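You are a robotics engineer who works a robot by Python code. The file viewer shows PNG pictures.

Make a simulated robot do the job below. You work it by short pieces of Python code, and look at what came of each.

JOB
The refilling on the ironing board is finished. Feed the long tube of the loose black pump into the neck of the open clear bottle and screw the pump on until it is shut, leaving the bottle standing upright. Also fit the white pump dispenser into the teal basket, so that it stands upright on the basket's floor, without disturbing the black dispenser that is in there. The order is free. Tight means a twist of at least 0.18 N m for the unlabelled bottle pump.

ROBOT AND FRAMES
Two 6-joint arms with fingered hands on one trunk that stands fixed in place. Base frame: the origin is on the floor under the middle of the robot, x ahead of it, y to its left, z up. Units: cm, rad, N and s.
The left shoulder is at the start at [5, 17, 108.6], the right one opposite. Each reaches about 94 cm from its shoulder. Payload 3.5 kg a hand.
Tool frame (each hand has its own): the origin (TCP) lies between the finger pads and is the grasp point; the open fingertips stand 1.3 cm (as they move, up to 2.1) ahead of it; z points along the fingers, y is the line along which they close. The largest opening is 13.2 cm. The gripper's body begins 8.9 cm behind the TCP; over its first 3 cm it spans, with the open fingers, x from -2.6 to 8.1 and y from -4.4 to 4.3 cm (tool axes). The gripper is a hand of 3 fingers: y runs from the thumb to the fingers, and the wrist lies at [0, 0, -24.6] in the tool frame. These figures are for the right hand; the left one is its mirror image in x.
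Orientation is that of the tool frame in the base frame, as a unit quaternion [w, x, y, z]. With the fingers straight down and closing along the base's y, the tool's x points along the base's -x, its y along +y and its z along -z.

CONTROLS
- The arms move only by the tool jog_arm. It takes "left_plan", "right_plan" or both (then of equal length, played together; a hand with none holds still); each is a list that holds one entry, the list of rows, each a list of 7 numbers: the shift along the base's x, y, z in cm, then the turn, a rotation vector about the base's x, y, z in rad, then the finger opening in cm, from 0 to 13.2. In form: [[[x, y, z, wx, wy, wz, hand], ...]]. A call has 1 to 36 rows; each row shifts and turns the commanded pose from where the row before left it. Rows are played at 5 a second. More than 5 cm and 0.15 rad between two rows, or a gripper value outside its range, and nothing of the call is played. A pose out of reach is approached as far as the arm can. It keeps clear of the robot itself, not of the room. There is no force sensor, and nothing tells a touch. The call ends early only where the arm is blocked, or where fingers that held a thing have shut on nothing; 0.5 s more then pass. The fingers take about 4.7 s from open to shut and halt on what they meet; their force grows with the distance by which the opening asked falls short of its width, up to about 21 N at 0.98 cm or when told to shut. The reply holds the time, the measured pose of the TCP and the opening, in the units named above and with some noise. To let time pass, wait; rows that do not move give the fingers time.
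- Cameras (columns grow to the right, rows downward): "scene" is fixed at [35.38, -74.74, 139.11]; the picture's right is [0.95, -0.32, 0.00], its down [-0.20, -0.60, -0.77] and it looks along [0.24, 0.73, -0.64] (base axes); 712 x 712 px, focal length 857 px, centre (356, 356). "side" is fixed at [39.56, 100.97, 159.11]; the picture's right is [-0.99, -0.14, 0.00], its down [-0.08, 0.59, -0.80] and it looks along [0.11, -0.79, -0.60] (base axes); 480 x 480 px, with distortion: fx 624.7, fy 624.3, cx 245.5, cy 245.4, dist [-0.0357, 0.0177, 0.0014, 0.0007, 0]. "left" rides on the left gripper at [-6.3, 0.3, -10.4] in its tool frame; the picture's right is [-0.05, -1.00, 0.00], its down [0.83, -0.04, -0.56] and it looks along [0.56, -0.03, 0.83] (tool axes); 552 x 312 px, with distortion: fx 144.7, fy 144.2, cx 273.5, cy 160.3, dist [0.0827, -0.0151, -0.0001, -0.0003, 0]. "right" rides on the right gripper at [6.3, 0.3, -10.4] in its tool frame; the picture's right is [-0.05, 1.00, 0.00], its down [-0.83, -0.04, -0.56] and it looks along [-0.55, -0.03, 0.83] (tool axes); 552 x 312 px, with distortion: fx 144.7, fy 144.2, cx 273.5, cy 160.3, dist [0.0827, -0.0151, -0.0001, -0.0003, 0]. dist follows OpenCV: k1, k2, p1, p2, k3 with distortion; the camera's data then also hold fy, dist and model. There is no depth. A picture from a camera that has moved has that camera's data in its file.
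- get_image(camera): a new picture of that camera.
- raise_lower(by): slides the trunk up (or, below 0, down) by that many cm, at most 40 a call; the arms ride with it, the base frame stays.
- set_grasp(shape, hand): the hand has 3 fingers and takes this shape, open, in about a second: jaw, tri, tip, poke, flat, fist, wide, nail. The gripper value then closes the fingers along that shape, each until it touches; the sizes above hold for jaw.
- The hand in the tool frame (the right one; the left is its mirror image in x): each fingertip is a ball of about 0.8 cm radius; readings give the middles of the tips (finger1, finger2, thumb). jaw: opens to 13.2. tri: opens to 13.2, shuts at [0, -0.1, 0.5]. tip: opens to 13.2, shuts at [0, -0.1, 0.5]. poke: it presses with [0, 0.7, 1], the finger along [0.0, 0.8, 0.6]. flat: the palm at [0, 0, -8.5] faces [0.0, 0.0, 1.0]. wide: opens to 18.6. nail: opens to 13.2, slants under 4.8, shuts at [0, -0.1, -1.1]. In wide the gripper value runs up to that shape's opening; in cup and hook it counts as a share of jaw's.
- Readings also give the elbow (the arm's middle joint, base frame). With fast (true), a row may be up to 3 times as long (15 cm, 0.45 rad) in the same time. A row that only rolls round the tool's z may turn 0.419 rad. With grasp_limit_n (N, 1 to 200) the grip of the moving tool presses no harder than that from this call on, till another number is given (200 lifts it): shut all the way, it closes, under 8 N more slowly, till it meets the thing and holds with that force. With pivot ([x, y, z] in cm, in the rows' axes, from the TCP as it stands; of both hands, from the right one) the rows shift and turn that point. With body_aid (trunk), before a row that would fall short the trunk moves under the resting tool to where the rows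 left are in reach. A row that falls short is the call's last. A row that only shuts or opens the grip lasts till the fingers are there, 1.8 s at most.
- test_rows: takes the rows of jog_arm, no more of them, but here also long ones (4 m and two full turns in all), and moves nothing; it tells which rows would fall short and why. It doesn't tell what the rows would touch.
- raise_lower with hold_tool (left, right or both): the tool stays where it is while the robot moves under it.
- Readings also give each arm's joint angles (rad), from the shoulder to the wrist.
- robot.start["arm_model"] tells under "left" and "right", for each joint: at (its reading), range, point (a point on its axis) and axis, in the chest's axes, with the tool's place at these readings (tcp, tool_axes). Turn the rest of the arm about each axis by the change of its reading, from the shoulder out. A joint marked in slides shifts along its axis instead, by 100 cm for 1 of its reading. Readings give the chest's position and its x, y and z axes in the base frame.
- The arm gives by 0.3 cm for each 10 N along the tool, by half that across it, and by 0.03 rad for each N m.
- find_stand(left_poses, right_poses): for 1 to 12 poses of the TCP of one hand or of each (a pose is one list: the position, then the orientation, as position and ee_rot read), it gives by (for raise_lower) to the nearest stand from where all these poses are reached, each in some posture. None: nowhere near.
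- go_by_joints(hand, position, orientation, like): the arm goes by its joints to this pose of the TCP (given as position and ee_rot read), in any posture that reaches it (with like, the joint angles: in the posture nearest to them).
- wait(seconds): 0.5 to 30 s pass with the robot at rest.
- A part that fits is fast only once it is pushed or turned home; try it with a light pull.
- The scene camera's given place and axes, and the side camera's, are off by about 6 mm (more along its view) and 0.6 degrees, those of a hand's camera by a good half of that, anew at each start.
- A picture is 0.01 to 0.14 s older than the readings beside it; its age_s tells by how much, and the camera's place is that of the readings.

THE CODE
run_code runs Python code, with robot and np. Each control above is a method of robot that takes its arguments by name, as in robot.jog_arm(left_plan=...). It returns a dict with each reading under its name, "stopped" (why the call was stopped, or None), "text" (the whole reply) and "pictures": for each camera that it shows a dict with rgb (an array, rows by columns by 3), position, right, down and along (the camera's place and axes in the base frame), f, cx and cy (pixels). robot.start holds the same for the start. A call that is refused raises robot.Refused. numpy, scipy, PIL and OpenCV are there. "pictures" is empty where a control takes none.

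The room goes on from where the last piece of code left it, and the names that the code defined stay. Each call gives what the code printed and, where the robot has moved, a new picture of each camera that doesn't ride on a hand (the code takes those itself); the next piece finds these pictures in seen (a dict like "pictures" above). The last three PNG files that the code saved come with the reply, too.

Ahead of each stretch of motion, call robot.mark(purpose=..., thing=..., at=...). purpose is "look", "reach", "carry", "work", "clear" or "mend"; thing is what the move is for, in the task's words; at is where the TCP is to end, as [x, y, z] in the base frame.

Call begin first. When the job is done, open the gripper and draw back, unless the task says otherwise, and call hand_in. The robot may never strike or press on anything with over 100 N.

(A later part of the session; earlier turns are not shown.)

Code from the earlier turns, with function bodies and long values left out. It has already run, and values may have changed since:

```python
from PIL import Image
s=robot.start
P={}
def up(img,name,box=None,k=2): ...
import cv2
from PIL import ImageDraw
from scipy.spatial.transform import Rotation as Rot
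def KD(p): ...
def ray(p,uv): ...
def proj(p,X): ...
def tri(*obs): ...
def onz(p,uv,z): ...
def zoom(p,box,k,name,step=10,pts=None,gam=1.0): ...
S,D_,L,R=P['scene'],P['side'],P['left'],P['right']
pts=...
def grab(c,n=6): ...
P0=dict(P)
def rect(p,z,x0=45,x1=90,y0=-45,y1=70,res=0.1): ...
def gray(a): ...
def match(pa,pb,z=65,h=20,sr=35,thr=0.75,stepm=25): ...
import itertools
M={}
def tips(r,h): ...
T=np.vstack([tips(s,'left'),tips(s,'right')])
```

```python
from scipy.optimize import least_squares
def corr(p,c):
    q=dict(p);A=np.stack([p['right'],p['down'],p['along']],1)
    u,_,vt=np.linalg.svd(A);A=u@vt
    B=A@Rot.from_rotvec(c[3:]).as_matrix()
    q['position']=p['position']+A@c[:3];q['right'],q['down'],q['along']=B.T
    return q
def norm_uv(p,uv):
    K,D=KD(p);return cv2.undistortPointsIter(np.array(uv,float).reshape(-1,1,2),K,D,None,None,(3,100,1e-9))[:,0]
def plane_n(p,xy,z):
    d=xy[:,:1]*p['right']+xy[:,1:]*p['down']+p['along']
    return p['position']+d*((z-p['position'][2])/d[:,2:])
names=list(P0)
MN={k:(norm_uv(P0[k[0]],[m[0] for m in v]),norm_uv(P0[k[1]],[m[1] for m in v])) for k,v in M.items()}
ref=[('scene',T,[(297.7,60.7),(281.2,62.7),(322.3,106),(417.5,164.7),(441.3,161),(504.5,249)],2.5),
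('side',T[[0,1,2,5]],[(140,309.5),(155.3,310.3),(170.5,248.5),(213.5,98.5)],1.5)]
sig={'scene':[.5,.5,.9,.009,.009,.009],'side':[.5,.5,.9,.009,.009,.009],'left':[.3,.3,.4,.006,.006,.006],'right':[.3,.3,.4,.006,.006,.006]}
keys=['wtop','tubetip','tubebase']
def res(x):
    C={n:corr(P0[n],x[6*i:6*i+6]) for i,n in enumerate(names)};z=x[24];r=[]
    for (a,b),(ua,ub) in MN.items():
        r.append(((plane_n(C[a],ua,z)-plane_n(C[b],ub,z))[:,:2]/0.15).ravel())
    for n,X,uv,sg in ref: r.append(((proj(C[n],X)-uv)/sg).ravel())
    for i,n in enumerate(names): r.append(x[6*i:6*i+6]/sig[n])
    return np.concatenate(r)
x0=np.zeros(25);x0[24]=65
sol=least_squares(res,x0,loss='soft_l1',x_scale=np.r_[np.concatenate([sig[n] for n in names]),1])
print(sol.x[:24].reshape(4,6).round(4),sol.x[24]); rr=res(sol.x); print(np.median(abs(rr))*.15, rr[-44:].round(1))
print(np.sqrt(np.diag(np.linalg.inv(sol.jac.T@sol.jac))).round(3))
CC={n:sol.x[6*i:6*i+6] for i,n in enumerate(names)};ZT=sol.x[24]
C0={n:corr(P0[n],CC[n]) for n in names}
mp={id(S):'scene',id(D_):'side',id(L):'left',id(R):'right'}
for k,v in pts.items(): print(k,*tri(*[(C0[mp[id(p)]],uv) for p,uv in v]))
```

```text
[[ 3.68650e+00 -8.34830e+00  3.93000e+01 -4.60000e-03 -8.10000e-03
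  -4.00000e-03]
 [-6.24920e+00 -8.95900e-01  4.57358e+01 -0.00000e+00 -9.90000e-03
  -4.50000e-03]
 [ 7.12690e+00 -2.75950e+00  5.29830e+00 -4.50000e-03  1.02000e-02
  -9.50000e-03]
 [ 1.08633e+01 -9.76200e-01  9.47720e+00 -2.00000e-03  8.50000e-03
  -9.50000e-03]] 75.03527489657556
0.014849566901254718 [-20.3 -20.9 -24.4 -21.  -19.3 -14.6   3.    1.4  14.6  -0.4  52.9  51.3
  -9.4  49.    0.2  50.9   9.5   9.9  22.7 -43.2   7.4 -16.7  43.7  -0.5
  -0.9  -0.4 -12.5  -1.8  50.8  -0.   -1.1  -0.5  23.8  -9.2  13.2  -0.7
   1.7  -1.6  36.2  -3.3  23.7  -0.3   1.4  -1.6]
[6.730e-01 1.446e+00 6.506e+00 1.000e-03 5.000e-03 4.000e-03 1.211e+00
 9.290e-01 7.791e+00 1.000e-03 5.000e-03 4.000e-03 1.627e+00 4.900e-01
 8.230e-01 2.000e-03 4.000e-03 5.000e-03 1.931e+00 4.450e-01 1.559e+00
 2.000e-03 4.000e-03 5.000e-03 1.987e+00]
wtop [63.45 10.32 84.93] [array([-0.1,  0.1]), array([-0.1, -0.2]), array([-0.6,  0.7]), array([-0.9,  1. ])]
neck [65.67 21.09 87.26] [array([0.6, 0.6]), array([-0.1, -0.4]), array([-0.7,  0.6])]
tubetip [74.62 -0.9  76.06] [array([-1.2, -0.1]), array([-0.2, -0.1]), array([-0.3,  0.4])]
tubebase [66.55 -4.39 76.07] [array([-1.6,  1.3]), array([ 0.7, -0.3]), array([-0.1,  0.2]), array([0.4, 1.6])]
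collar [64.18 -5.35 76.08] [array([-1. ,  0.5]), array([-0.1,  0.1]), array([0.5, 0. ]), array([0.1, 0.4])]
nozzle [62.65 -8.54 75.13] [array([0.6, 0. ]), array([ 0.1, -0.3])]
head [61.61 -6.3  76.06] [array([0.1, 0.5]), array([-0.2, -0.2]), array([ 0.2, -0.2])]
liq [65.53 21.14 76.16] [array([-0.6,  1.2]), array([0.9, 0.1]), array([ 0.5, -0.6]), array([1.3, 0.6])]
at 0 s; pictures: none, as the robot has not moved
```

```python
def to_n(p,X):
    X=X-p['position'];return np.stack([X@p['right'],X@p['down']],1)/(X@p['along'])[:,None]
def rob(r): return np.sign(r)*np.sqrt(2*(np.sqrt(1+r*r)-1))
def res(x):
    C={n:corr(P0[n],x[6*i:6*i+6]) for i,n in enumerate(names)};z=x[24];r=[]
    for (a,b),(ua,ub) in MN.items():
        r.append(rob((to_n(C[b],plane_n(C[a],ua,z))-ub)*C[b]['f']/0.4).ravel())
    for n,X,uv,sg in ref: r.append(((proj(C[n],X)-uv)/sg).ravel())
    for i,n in enumerate(names): r.append(x[6*i:6*i+6]/sig[n])
    return np.concatenate(r)
sol=least_squares(res,x0,x_scale=np.r_[np.concatenate([sig[n] for n in names]),1])
np.set_printoptions(suppress=True,linewidth=150)
print(sol.x[:24].reshape(4,6).round(4),sol.x[24]); rr=res(sol.x); print(np.median(abs(rr))*.4, rr[-44:].round(1))
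print(np.sqrt(np.diag(np.linalg.inv(sol.jac.T@sol.jac))).round(3))
CC={n:sol.x[6*i:6*i+6] for i,n in enumerate(names)};ZT=sol.x[24]
C0={n:corr(P0[n],CC[n]) for n in names}
for k,v in pts.items(): print(k,*tri(*[(C0[mp[id(p)]],uv) for p,uv in v]))
zoom(C0['scene'],(385,455,645,695),4,'a.png',gam=.7,step=20)
zoom(C0['right'],(170,35,320,145),8,'b.png',gam=.7)
zoom(C0['side'],(170,160,280,280),8,'c.png',gam=.7)
```

```text
[[ 0.558   0.245   0.3052 -0.004   0.0033  0.0046]
 [-0.2044  0.2202  0.248  -0.001   0.0015  0.0032]
 [ 0.1472  0.1164  0.5577 -0.003   0.0029  0.0024]
 [-0.2443  0.2311 -0.1707 -0.0016  0.0022  0.0021]] 64.24187437531506
0.059613367703934245 [ 0.   0.4 -0.3  0.3 -0.1 -0.2 -0.   0.4  0.8  0.3 -0.1  0.1  0.  -0.6  0.  -0.2  0.1  0.1 -0.2 -0.2  1.1  0.5  0.3 -0.4  0.4  0.5 -0.4  0.4  0.3
 -0.1  0.2  0.4  0.5  0.4  1.4 -0.5  0.5  0.4 -0.8  0.8 -0.4 -0.3  0.4  0.3]
[0.195 0.125 0.372 0.    0.002 0.001 0.21  0.116 0.427 0.    0.002 0.001 0.127 0.097 0.095 0.001 0.001 0.002 0.15  0.095 0.13  0.001 0.001 0.002
 0.136]
wtop [59.03 10.93 80.49] [array([-0.1,  0.1]), array([-0.1, -0.1]), array([-0.4,  0.6]), array([-0.8,  0.9])]
neck [62.91 28.57 84.33] [array([0.6, 0.4]), array([ 0. , -0.3]), array([-0.5,  0.5])]
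tubetip [77.09 -7.74 65.95] [array([-1.1, -0.1]), array([-0.2,  0. ]), array([-0.3,  0.4])]
tubebase [ 63.79 -13.27  65.94] [array([-1.5,  1.3]), array([ 0.7, -0.3]), array([-0.1,  0.2]), array([0.4, 1.6])]
collar [ 59.87 -14.79  65.97] [array([-0.9,  0.5]), array([-0.1,  0.1]), array([ 0.5, -0. ]), array([0.2, 0.3])]
nozzle [ 57.29 -20.01  64.4 ] [array([0.7, 0. ]), array([ 0.1, -0.3])]
head [ 55.64 -16.31  65.93] [array([0.2, 0.5]), array([-0.2, -0.2]), array([ 0.3, -0.3])]
liq [62.69 28.66 66.09] [array([-0.7,  1.2]), array([0.9, 0.2]), array([ 0.5, -0.6]), array([1.2, 0.7])]
at 0 s; pictures: a.png, b.png, c.png
```

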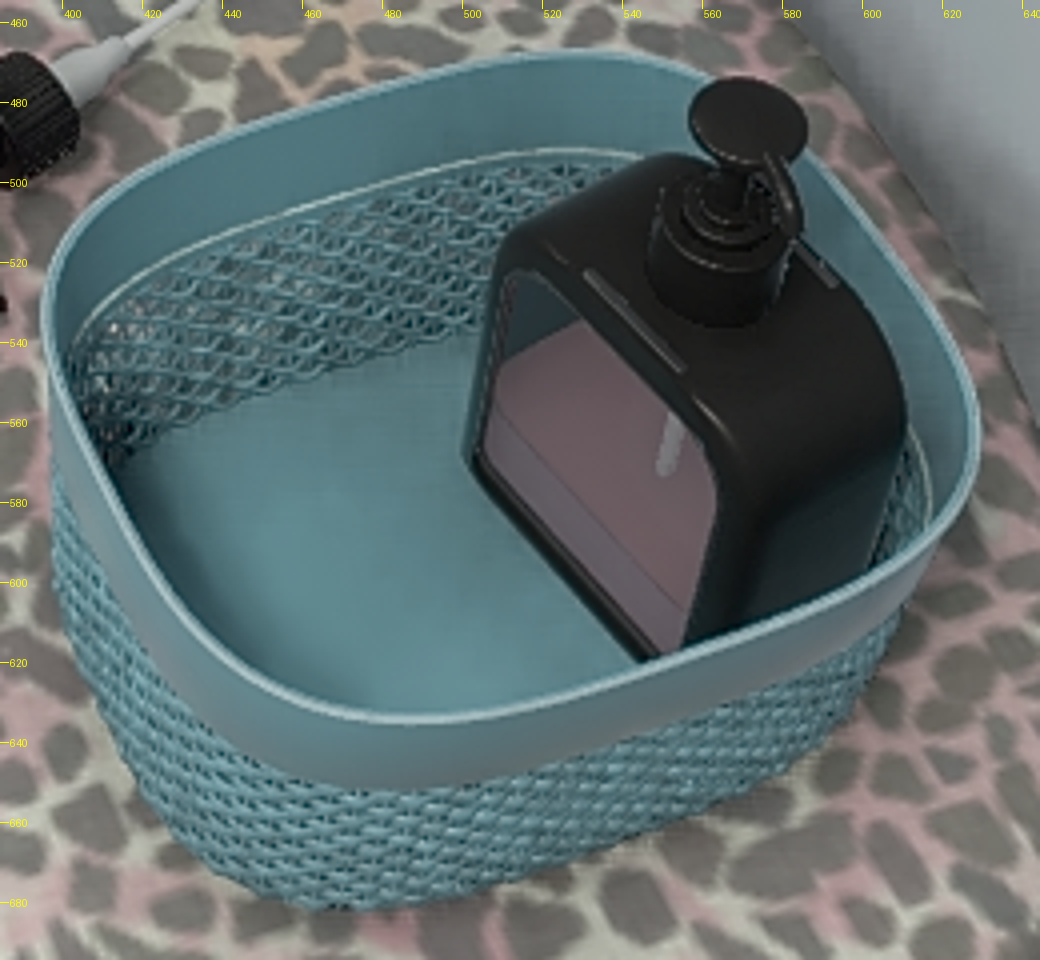

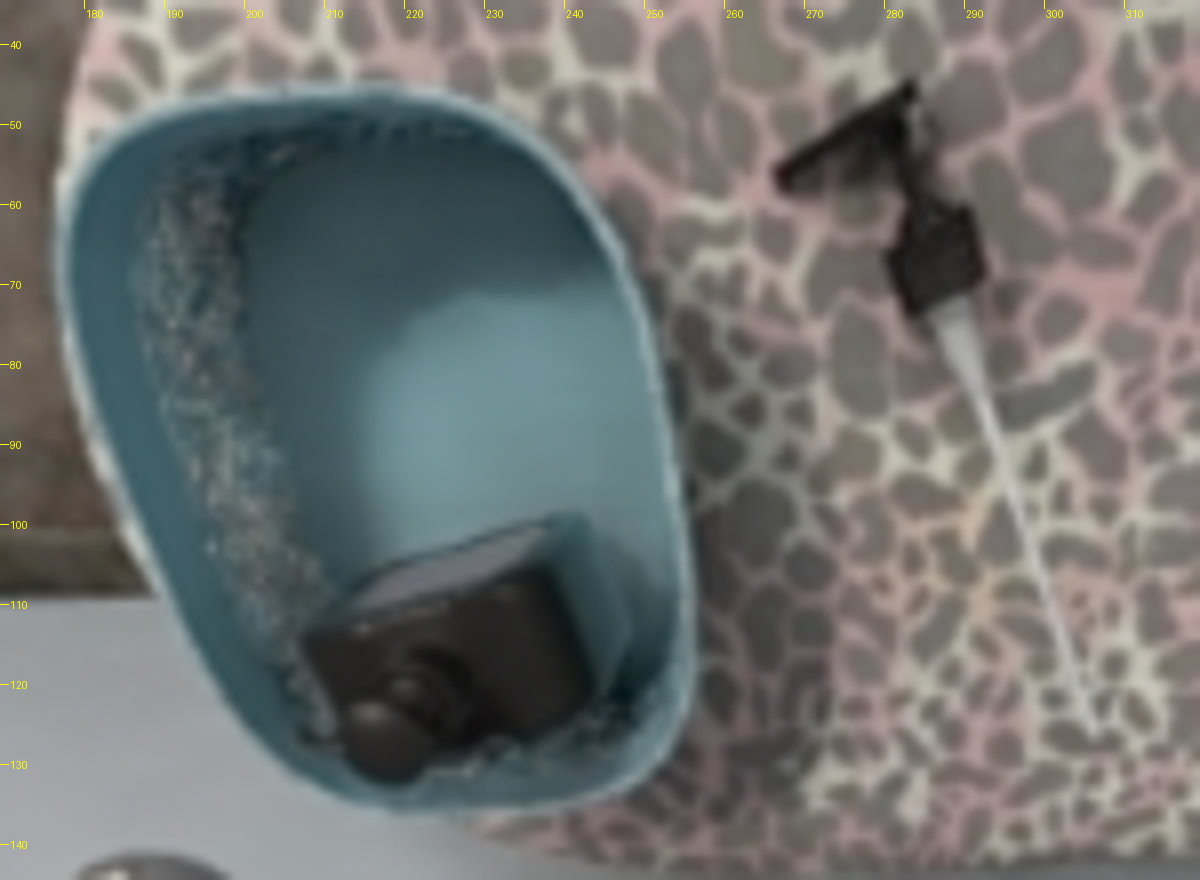

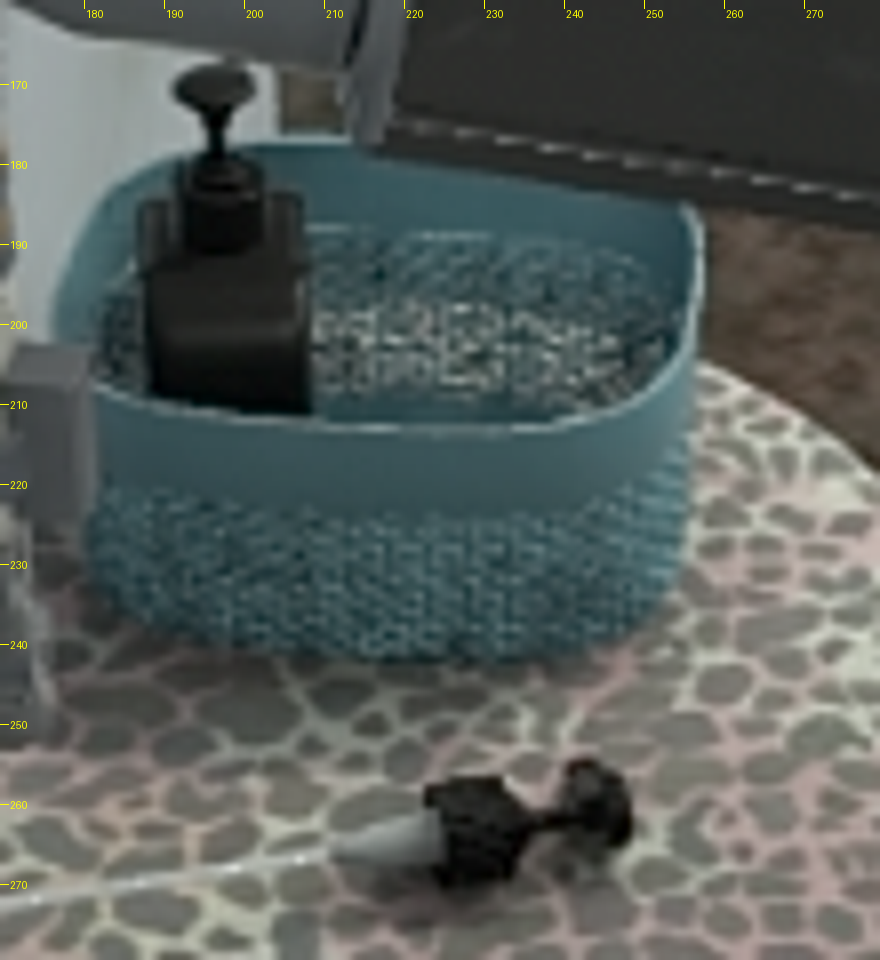

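```python
S,D_,L,R=[C0[n] for n in names]
print('black top',tri((S,(571.5,484.5)),(D_,(196.3,170.3)),(R,(217.5,127.3))))
# rim height
rs=[(396,535),(402,513),(420,496),(470,478),(530,467.5),(600,510),(628,558),(615,590),(560,616),(490,634),(445,622),(415,583)]
rr_=[(176.5,65),(180,53),(200,46.5),(220,46),(238,53),(248,68),(254,92),(256,117),(250,131),(230,136),(208,132),(195,117),(183,94)]
for z in (73,74,75,76):
    a=np.array([onz(S,u,z) for u in rs]);b=np.array([onz(R,u,z) for u in rr_]);print(z,a.min(0).round(1),a.max(0).round(1),b.min(0).round(1),b.max(0).round(1))
def rv(p,z,box,name,res=0.025):
    a=rect(p,z,*box,res=res); a=(255*(a/255.)**.7).astype(np.uint8)
    im=Image.fromarray(a);d=ImageDraw.Draw(im)
    for x in range(int(box[0]),int(box[1]),2):
        d.text((0,(x-box[0])/res),str(x),fill='yellow')
        for y in range(int(box[2]),int(box[3]),2):
            X=(y-box[2])/res;Y=(x-box[0])/res;d.ellipse([X-1,Y-1,X+1,Y+1],fill='yellow')
            d.text((X,0),str(y),fill='yellow')
    im.save(name)
rv(R,64.6,(54,80,-44,-18),'a.png',.03)
rv(D_,66.1,(54,72,20,38),'b.png')
rv(S,64.6,(54,80,-44,-18),'c.png',.03)
# white dispenser
print('slot near',tri((S,(304,307.3)),(R,(406.5,41.5))),tri((S,(329.5,302.2)),(R,(399.5,61))))
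for u in [(304,307.3),(329.5,302.2),(294,286.5)]: print(onz(S,u,74.7))
for u in [(201,315),(217.5,316.7)]: print(onz(D_,u,74.7))
for u in [(285,374.5),(291,375),(350,362.5)]: print('base',onz(S,u,64.5))
for u in [(233,355),(200,352.3)]: print('base',onz(D_,u,64.5))
```

```text
black top (array([ 70.61, -32.25,  80.69]), [array([-0.9,  0.4]), array([0.2, 0. ]), array([0. , 0.5])])
73 [ 55.9 -39.8  73. ] [ 76.3 -22.5  73. ] [ 55.3 -41.5  73. ] [ 76.2 -23.5  73. ]
74 [ 55.6 -40.3  74. ] [ 75.7 -23.3  74. ] [ 55.4 -40.9  74. ] [ 75.7 -23.4  74. ]
75 [ 55.3 -40.8  75. ] [ 75.1 -24.1  75. ] [ 55.5 -40.3  75. ] [ 75.3 -23.3  75. ]
76 [ 55.  -41.4  76. ] [ 74.5 -24.9  76. ] [ 55.6 -39.8  76. ] [ 74.9 -23.2  76. ]
slot near (array([57.33,  8.43, 75.05]), [array([0., 0.]), array([ 0., -0.])]) (array([60.54,  8.41, 75.13]), [array([-0.8, -0.2]), array([-0.5,  0.5])])
[57.44576492  8.88980195 74.7       ]
[60.78498245  8.88413284 74.7       ]
[57.47353984 13.63077366 74.7       ]
[60.82622317 13.03047897 74.7       ]
[57.53774278 13.06933121 74.7       ]
base [54.3870293   8.78789334 64.5       ]
base [55.10814428  8.43557388 64.5       ]
base [63.26154197  8.33592108 64.5       ]
base [54.59817301 13.19500288 64.5       ]
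base [61.43300812 13.37252929 64.5       ]
at 0 s; pictures: a.png, b.png, c.png
```

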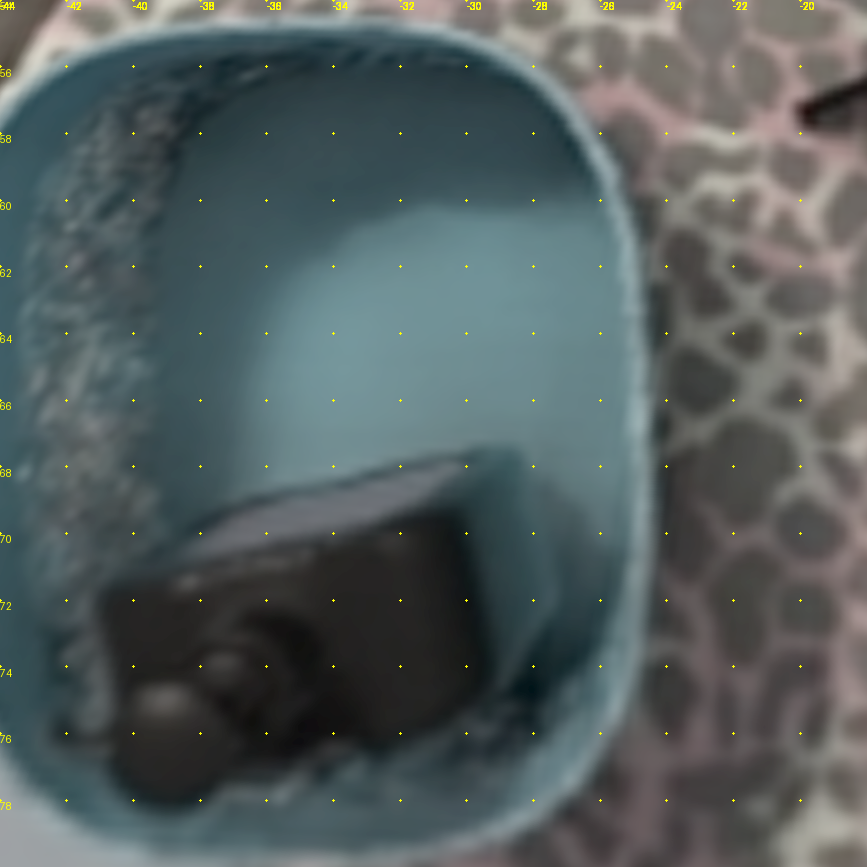

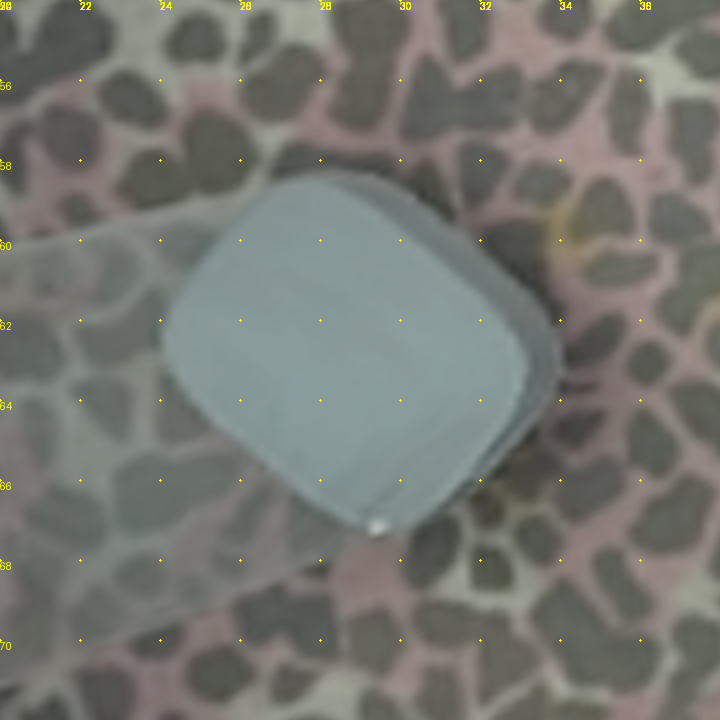

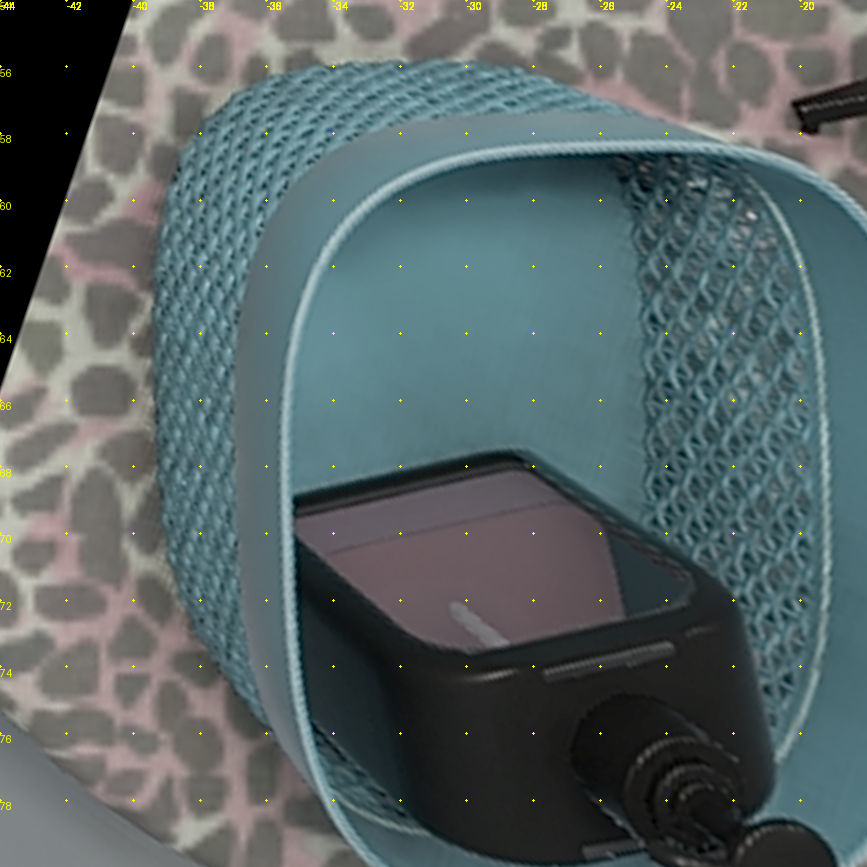

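```python
def circ(c,ax,r,n=28):
    ax=np.array(ax,float);ax/=np.linalg.norm(ax);a=np.cross(ax,[.3,.5,.81]);a/=np.linalg.norm(a);b=np.cross(ax,a)
    t=np.linspace(0,2*np.pi,n,endpoint=False)[:,None];return np.array(c)+r*(np.cos(t)*a+np.sin(t)*b)
Z=np.array([0,0,1.])
w=np.vstack([circ([59.03,10.93,z],Z,r) for z,r in[(75.2,1.5),(77.4,1.5),(80.5,1.3)]])
zoom(S,(280,240,345,315),12,'a.png',pts=w)
hd=np.array([55.66,-16.33,65.93]);tp=np.array([77.12,-7.74,65.95]);u=(tp-hd)/np.linalg.norm(tp-hd);print(u,np.linalg.norm(tp-hd))
w=np.vstack([circ(hd+u*t,u,r) for t,r in[(0,1.2),(3.6,1.6),(5.7,1.6),(8.8,.4)]]+[[hd+u*t for t in np.arange(9,23.2,1)]])
zoom(S,(340,445,440,545),10,'b.png',pts=w,gam=.5)
w=np.vstack([circ([62.8,28.6,z],Z,r) for z,r in[(84.3,1.3),(82.3,1.35)]])
zoom(S,(265,145,340,215),12,'c.png',pts=w)
```

```text
[0.92838681 0.37161429 0.00086523] 23.11536501983043
at 0 s; pictures: a.png, b.png, c.png
```

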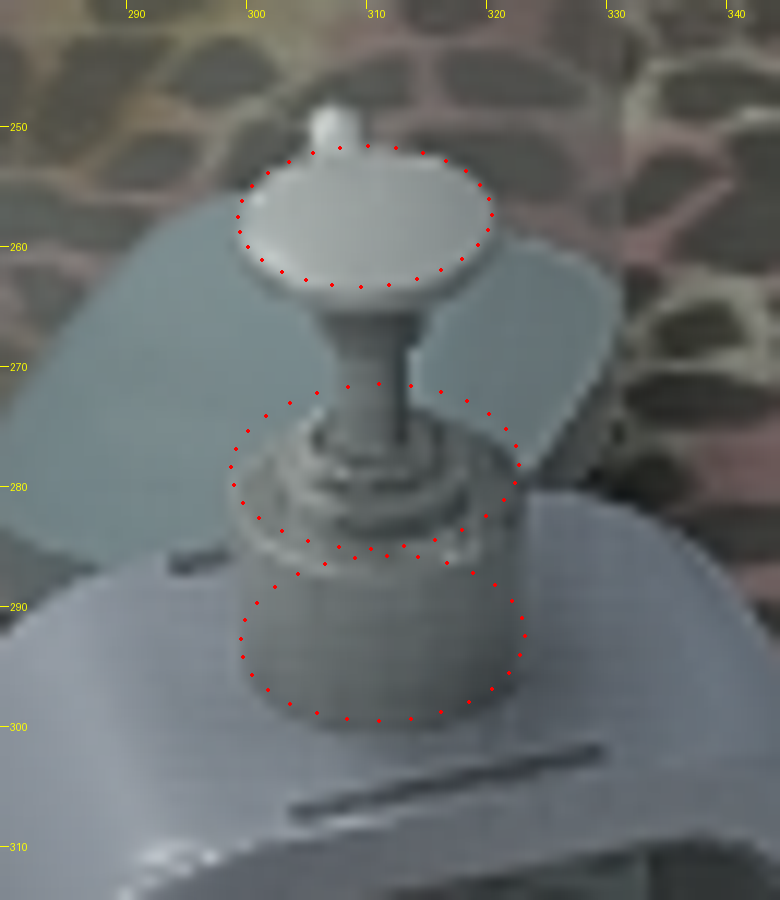

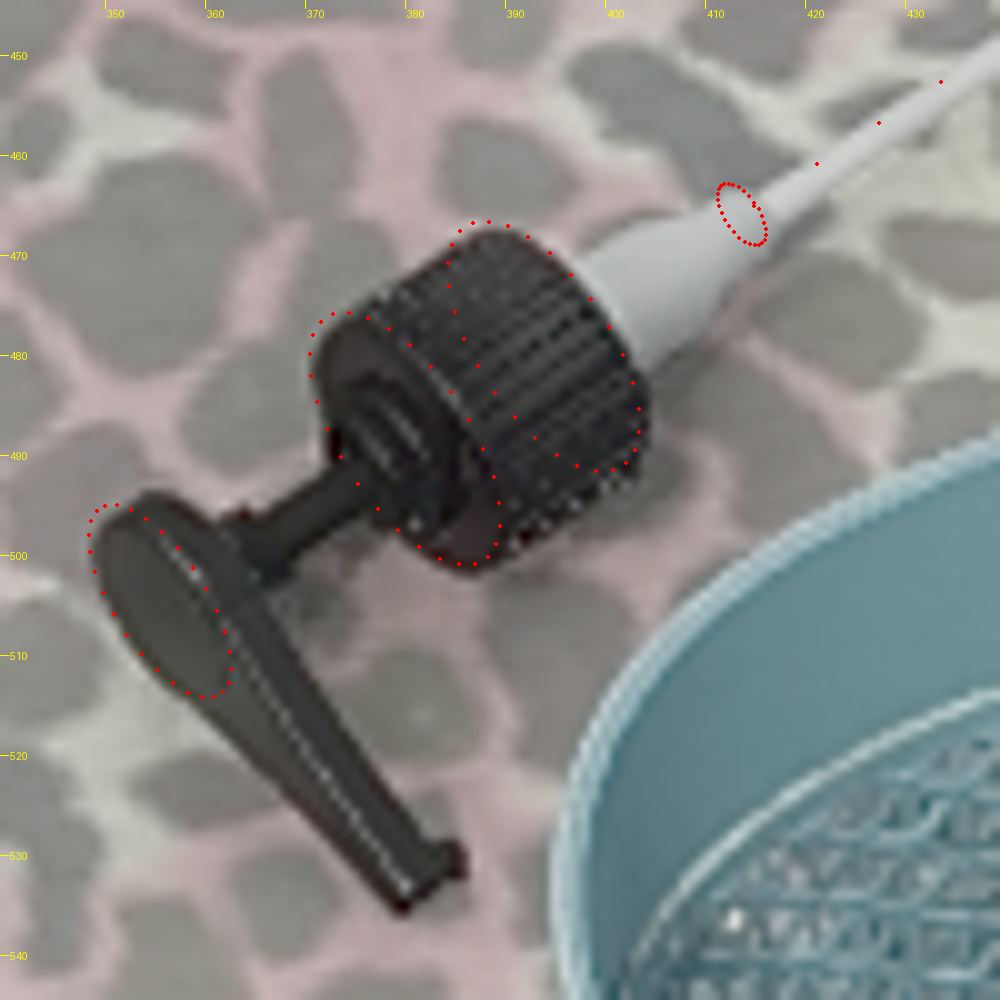

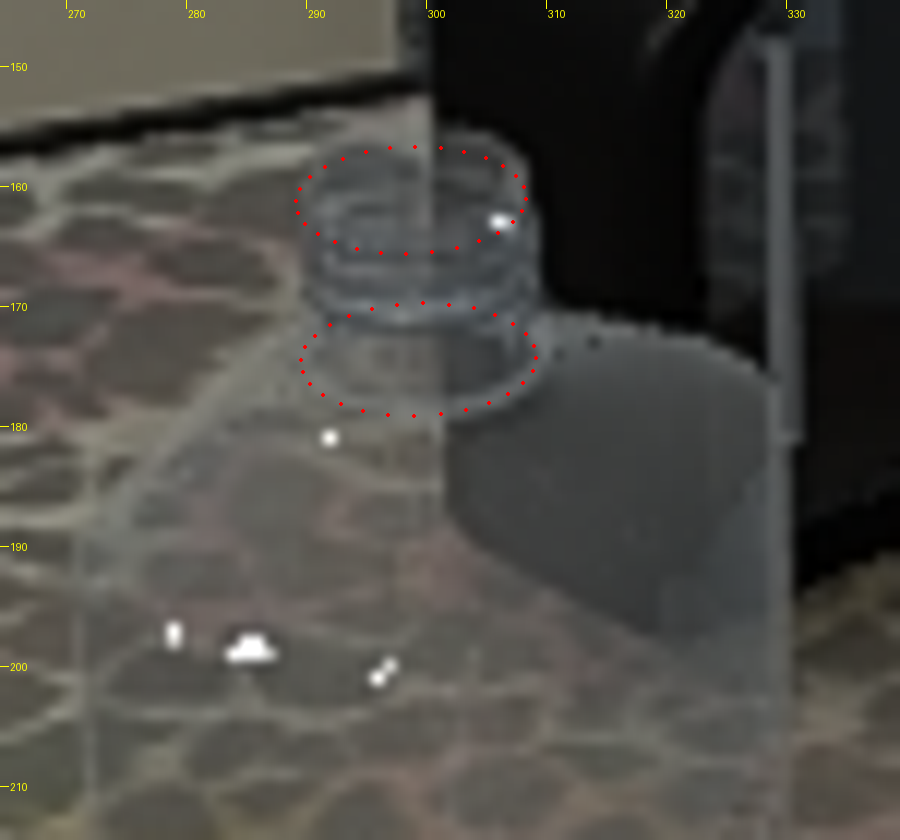

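```python
from scipy.interpolate import CubicSpline, PchipInterpolator
def q2R(q): return Rot.from_quat([q[1],q[2],q[3],q[0]])
def R2q(Rm): q=Rm.as_quat(); return [q[3],q[0],q[1],q[2]]
Rd=q2R([0,0,1,0])
def down(yaw): return Rot.from_rotvec([0,0,yaw])*Rd
def horiz(yaw,pitch=0):
    z=np.array([np.cos(yaw)*np.cos(pitch),np.sin(yaw)*np.cos(pitch),-np.sin(pitch)]);y=np.array([np.sin(yaw),-np.cos(yaw),0]);return Rot.from_matrix(np.stack([np.cross(y,z),y,z],1))
cmd={h:dict(p=np.array(s[h+'_position']),R=q2R(s[h+'_ee_rot']),g=13.2) for h in('left','right')}
last=s
def ease(n):
    t=np.arange(1,n+1)-.5;k=max(1,min(3,n/3));v=np.minimum(1,np.minimum(t,n-t)/k);return np.cumsum(v)/v.sum()
def bez(Pp,t):
    Pp=[np.array(p,float) for p in Pp]
    while len(Pp)>1: Pp=[a*(1-t)+b*t for a,b in zip(Pp,Pp[1:])]
    return Pp[0]
def path(h,ctrl,Rg=None,g=None,n=10,rwin=(0,1),gwin=(0,1),st=None):
    c=st or cmd[h];Pp=[c['p']]+list(ctrl);tt=np.linspace(0,1,300);X=np.array([bez(Pp,t) for t in tt])
    sl=np.r_[0,np.cumsum(np.linalg.norm(np.diff(X,axis=0),axis=1)+1e-9)];sl/=sl[-1]
    rv_=((Rg if Rg is not None else c['R'])*c['R'].inv()).as_rotvec();g=c['g'] if g is None else g;out=[]
    for i,e in enumerate(ease(n)):
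        a=np.clip((e-rwin[0])/(rwin[1]-rwin[0]),0,1);b=np.clip(((i+1)/n-gwin[0])/(gwin[1]-gwin[0]),0,1)
        out.append(dict(p=bez(Pp,np.interp(e,sl,tt)),R=Rot.from_rotvec(rv_*a)*c['R'],g=c['g']+(g-c['g'])*b))
    return out
def rows(h,poses):
    c=cmd[h];o=[]
    for q in poses:
        o.append([float(v) for v in np.r_[q['p']-c['p'],(q['R']*c['R'].inv()).as_rotvec(),np.clip(q['g'],0,13.2)]]);c=q
    return o
def plans(left,right):
    k={}
    for h,p in(('left',left),('right',right)):
        if p: k[h+'_plan']=[rows(h,p)]
    return k
def test(left=None,right=None,**kw):
    k=plans(left,right)
    for n,v in k.items():
        a=np.array(v[0]);print(n,len(a),'max step',np.linalg.norm(a[:,:3],axis=1).max().round(2),np.linalg.norm(a[:,3:6],axis=1).max().round(3))
    print(robot.test_rows(**k,**kw)['text'])
def show(r,hs=('left','right')):
    print('t',r['t'],'stopped',r['stopped'],'chest',r['chest position'])
    for h in hs:
        print(h,r[h+'_position'],'dp',(np.array(r[h+'_position'])-cmd[h]['p']).round(2),'dR',(q2R(r[h+'_ee_rot'])*cmd[h]['R'].inv()).as_rotvec().round(4),'w',r[h+'_gripper_width'],'\n  tips',r[h+'_fingertips'],'q',r[h+'_joint angles'])
def go(left=None,right=None,quiet=False,**kw):
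    global last
    r=robot.jog_arm(**plans(left,right),**kw);last=r
    for h,p in(('left',left),('right',right)):
        if p: cmd[h]=dict(p[-1])
    if not quiet or r['stopped']: show(r)
    if r['stopped']: print(r['text'])
    return r
def cam(c,n=5): return corr(grab(c,n),CC[c])
W=np.array([59.05,10.93,0])
pr=path('right',[W+[0,-4,102],W+[0,0,95],W+[0,0,84.5]],down(np.pi/2),6.0,n=17,rwin=(0,.92),gwin=(0,.85))
pl=path('left',[[62.8,43,96]],down(1.55),7.0,n=17)
test(pl,pr)
```

```text
left_plan 17 max step 1.13 0.111
right_plan 17 max step 2.87 0.122
every row is in reach
left fingertips at the last pose, as now bent (base frame): [[55.3, 44.3, 95.6], [55.3, 41.9, 95.6], [70.2, 42.8, 95.7]]
right fingertips at the last pose, as now bent (base frame): [[51.4, 9.8, 84.2], [51.4, 12.2, 84.2], [66.3, 11.0, 84.3]]
at 0 s; pictures: scene, side
```

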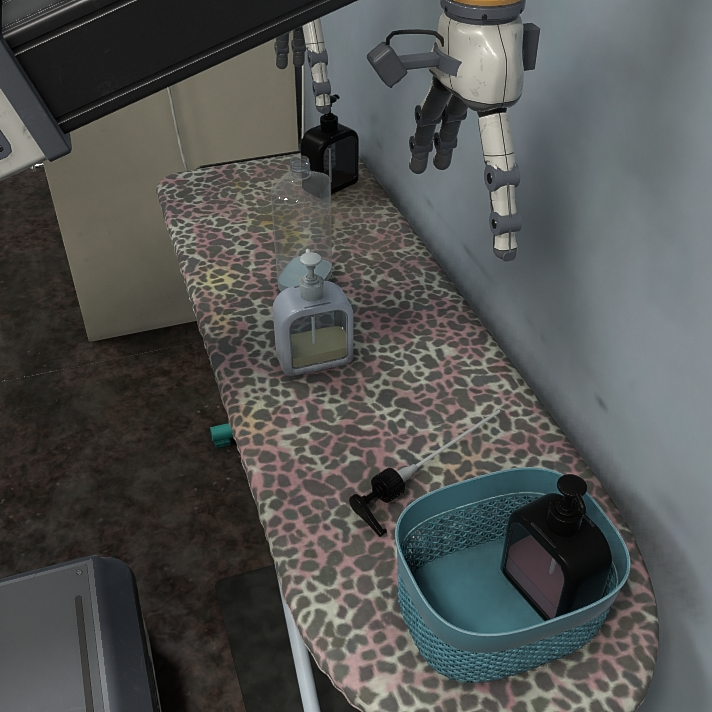

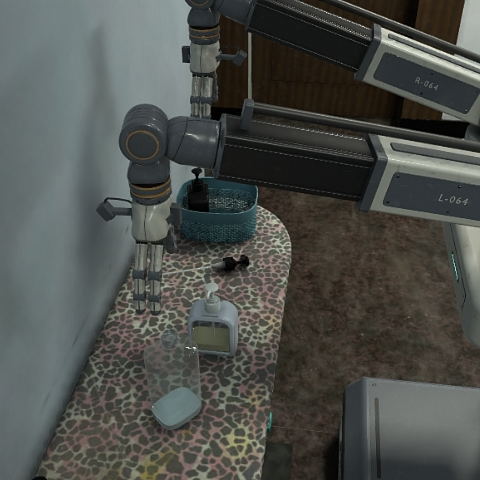

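```python
pl=path('left',[[66.5,43,95.5]],down(1.55),7.0,n=17)
robot.mark(purpose='reach',thing='white pump dispenser',at=[59.05,10.93,77.2])
r=go(pl,pr)
R1=cam('right');L1=cam('left');S1=cam('scene');D1=cam('side')
w=np.vstack([circ([59.05,10.93,z],Z,r_) for z,r_ in[(75.1,1.5),(77.2,1.5),(80.5,1.3)]])
zoom(R1,(190,60,370,220),6,'a.png',pts=w)
w=np.vstack([circ([62.8,28.6,z],Z,r_) for z,r_ in[(84.4,1.3),(82.3,1.35)]])
zoom(L1,(200,60,400,220),6,'b.png',pts=w)
zoom(S1,(240,60,400,320),4,'c.png',pts=tips(r,'right'))
```

```text
t 4.7 stopped None chest [0.19, 0.08, 108.52]
left [66.29, 43.1, 95.72] dp [-0.21  0.1   0.22] dR [0.0014 0.0014 0.001 ] w 6.97 
  tips [[-1.19, 4.17, 0.53], [1.2, 4.24, 0.49], [-0.02, -4.45, 0.37]] q [0.401, 1.749, 0.0, 0.255, -0.002, -1.747, 2.719]
right [58.92, 10.95, 84.85] dp [-0.13  0.02  0.35] dR [-0.0028  0.0028 -0.0057] w 5.96 
  tips [[1.17, 3.85, 0.48], [-1.2, 3.78, 0.51], [0.01, -3.89, 0.42]] q [-0.478, 1.588, 0.0, 0.187, 0.0, -1.592, -2.658]
at 5 s; pictures: scene, side, a.png, b.png, c.png
```

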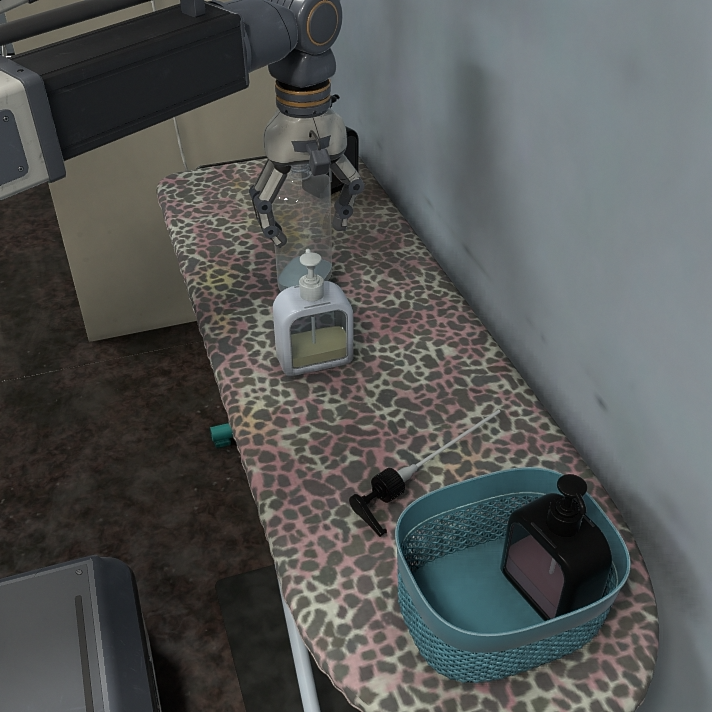

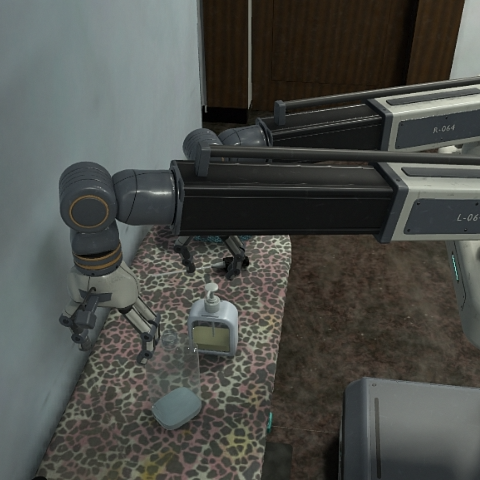

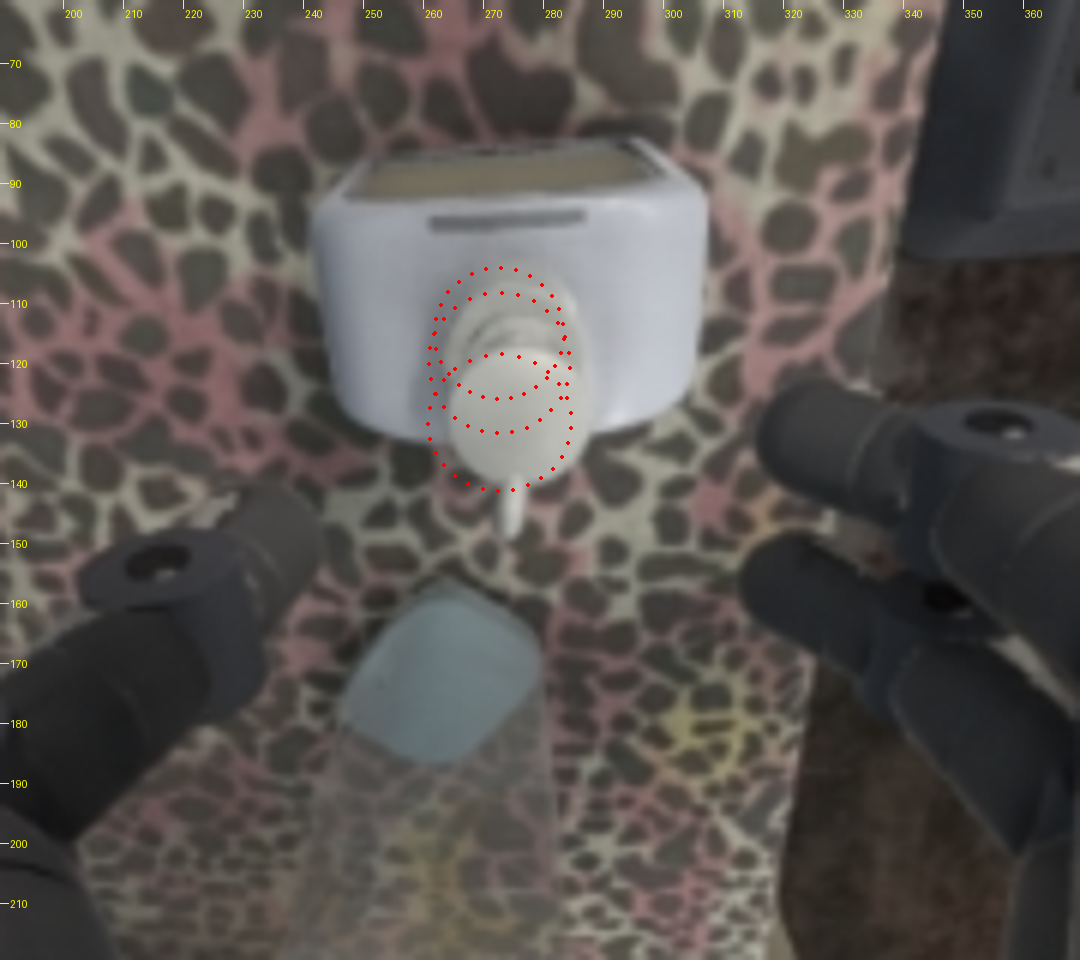

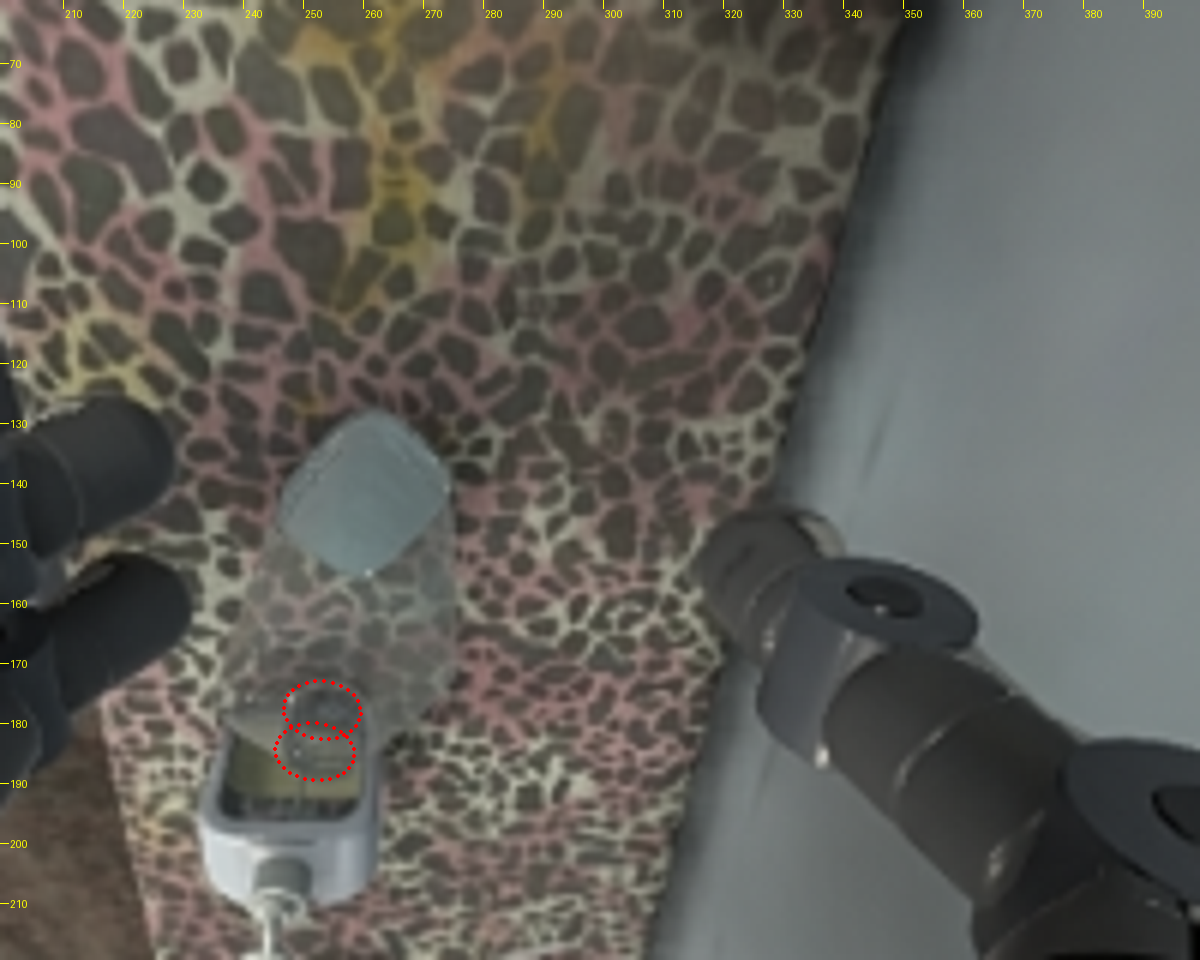

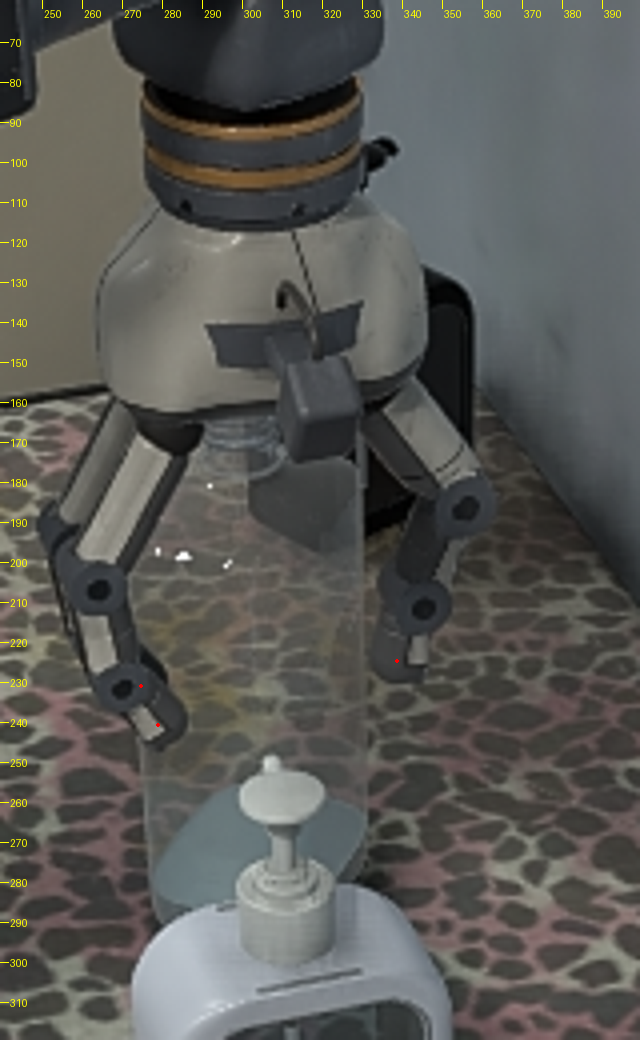

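```python
AM=s['arm_model'];CH=np.array(s['chest axes']).T;CH0=np.array(s['chest position'])
def fk(h,q,dz=0):
    m=AM[h];Rm=np.eye(3);t=np.zeros(3)
    for i in range(7):
        d=q[i]-m['at'][i];a=np.array(m['axis'][i]);p=np.array(m['point'][i])
        if m['slides'][i]: t=t+Rm@a*d*100
        else:
            Ri=Rot.from_rotvec(a*d).as_matrix();t=t+Rm@(p-Ri@p);Rm=Rm@Ri
    return CH@(Rm@np.array(m['tcp'])+t)+CH0+[0,0,dz],Rot.from_matrix(CH@Rm@np.array(m['tool_axes']).T)
for h in('left','right'):
    for r_ in(s,r): p,Rm=fk(h,r_[h+'_joint angles']);print(h,p.round(2),r_[h+'_position'])
views={n:P0[n] for n in names}
def addview(name,c,against=('scene','left','right')):
    views[name]=grab(c,5)
    for a in against:
        v=match(C0[a],corr(views[name],CC[c]),z=ZT,sr=12,thr=.8,stepm=30)
        if len(v)>5: MN[a,name]=(norm_uv(P0[a],[m[0] for m in v]),norm_uv(views[name],[m[1] for m in v]))
        print(a,name,len(v))
def shift(p,d):
    q=dict(p);Rm=Rot.from_rotvec(d[3:]);q['position']=p['position']+d[:3]
    for k in('right','down','along'):q[k]=Rm.apply(p[k])
    return q
def bundle():
    global CC,ZT,C0,V
    hv=[n for n in views if views[n]['cam'] in('left','right')];sg2=np.array([.12]*3+[.002]*3)
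    def cams(x):
        C={}
        for n,p in views.items():
            if n in hv: j=25+6*hv.index(n);p=shift(p,x[j:j+6])
            i=names.index(p['cam']);C[n]=corr(p,x[6*i:6*i+6])
        return C
    sc=np.r_[np.concatenate([sig[n] for n in names]),1,np.tile(sg2,len(hv))]
    def res(x):
        C=cams(x);z=x[24];r=[]
        for (a,b),(ua,ub) in MN.items(): r.append(rob((to_n(C[b],plane_n(C[a],ua,z))-ub)*C[b]['f']/0.3).ravel())
        for n,X,uv,sg in ref: r.append(((proj(C[n],X)-uv)/sg).ravel())
        r.append(np.delete(x/sc,24));return np.concatenate(r)
    x0=np.zeros(len(sc));x0[24]=ZT;x0[:24]=np.concatenate([CC[n] for n in names])
    so=least_squares(res,x0,x_scale=sc);x=so.x
    CC={n:x[6*i:6*i+6] for i,n in enumerate(names)};ZT=x[24];V=cams(x);C0={n:V[n] for n in names}
    print(x[:24].reshape(4,6).round(4),'ZT',ZT);print(hv,x[25:].reshape(-1,6).round(4))
addview('R1','right');addview('L1','left')
ref.append(('scene',tips(r,'right')[[0,2]],[(279.5,239.7),(338.3,223.7)],1.5))
bundle()
for k,v in pts.items(): print(k,*tri(*[(C0[p.get('cam') or mp[id(p)]],uv) for p,uv in v]))
print(tri((V['R1'],(275.5,129)),(C0['scene'],(310,257.5)),(C0['side'],(211,286.5))))
```

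```text
left [63.53 27.29 96.15] [63.71, 27.26, 96.08]
left [66.16 42.93 95.92] [66.29, 43.1, 95.72]
right [ 64.38 -18.43 103.59] [64.56, -18.43, 103.41]
right [58.76 10.8  85.  ] [58.92, 10.95, 84.85]
scene R1 135
left R1 111
right R1 100
scene L1 148
left L1 163
right L1 130
[[ 0.4133  0.3969 -0.192  -0.004   0.0047  0.0047]
 [-0.2489  0.1777 -0.2698 -0.0013  0.0023  0.0035]
 [ 0.0178  0.076   0.4883 -0.0024  0.0035  0.0025]
 [-0.4914  0.2686 -0.1998  0.0008  0.0032  0.0039]] ZT 64.08215230277298
['left', 'right', 'R1', 'L1'] [[-0.0324 -0.0902 -0.014  -0.0001  0.0002 -0.0013]
 [-0.0021  0.0088  0.0132 -0.001  -0.0012  0.    ]
 [ 0.0889  0.0235  0.025  -0.0013  0.0016 -0.0002]
 [-0.0856 -0.0003 -0.0157 -0.     -0.0004  0.0013]]
wtop [59.01 10.88 80.4 ] [array([-0. ,  0.1]), array([-0.1, -0. ]), array([-0.4,  0.6]), array([-0.7,  0.8])]
neck [62.93 28.61 84.27] [array([0.7, 0.4]), array([ 0.1, -0.2]), array([-0.5,  0.5])]
tubetip [77.14 -7.9  65.8 ] [array([-1.1, -0. ]), array([-0.2,  0. ]), array([-0.2,  0.4])]
tubebase [ 63.77 -13.44  65.79] [array([-1.4,  1.3]), array([ 0.7, -0.3]), array([-0.1,  0.2]), array([0.4, 1.6])]
collar [ 59.83 -14.97  65.82] [array([-0.8,  0.5]), array([-0.1,  0.1]), array([ 0.5, -0. ]), array([0.2, 0.3])]
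nozzle [ 57.23 -20.2   64.25] [array([0.7, 0. ]), array([ 0.1, -0.4])]
head [ 55.58 -16.48  65.78] [array([0.3, 0.6]), array([-0.2, -0.2]), array([ 0.3, -0.4])]
liq [62.71 28.69 65.94] [array([-0.7,  1.1]), array([0.9, 0.2]), array([ 0.5, -0.6]), array([1.2, 0.7])]
(array([59.02, 10.85, 80.39]), [array([0.2, 0.3]), array([0.1, 0.3]), array([-0.1, -0.1])])
at 5 s; pictures: none, as the robot has not moved
```

```python
def sync(h,rot=False):
    cmd[h]['p']=np.array(last[h+'_position'])
    if rot: cmd[h]['R']=q2R(last[h+'_ee_rot'])
sync('right')
pr=path('right',[[59.0,10.87,76.6]],None,4.4,n=7,gwin=(0,.7))
r=go(right=pr)
R2=cam('right');S2=cam('scene')
zoom(R2,(210,90,340,220),6,'a.png',pts=tips(r,'right'))
zoom(S2,(250,220,370,340),7,'b.png',pts=tips(r,'right'))
```

```text
t 6.4 stopped None chest [0.19, 0.08, 108.52]
left [66.3, 43.09, 95.72] dp [-0.2   0.09  0.22] dR [0.0014 0.0014 0.001 ] w 6.97 
  tips [[-1.19, 4.17, 0.53], [1.2, 4.24, 0.49], [-0.02, -4.45, 0.37]] q [0.4, 1.749, 0.0, 0.255, -0.002, -1.747, 2.719]
right [59.17, 10.88, 76.26] dp [ 0.17  0.01 -0.34] dR [-0.0042  0.0042 -0.0057] w 4.48 
  tips [[1.13, 2.98, 0.43], [-1.27, 3.08, 0.55], [0.0, -3.16, 0.39]] q [-0.476, 1.447, 0.0, 0.194, 0.0, -1.452, -2.662]
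at 6 s; pictures: scene, side, a.png, b.png
```

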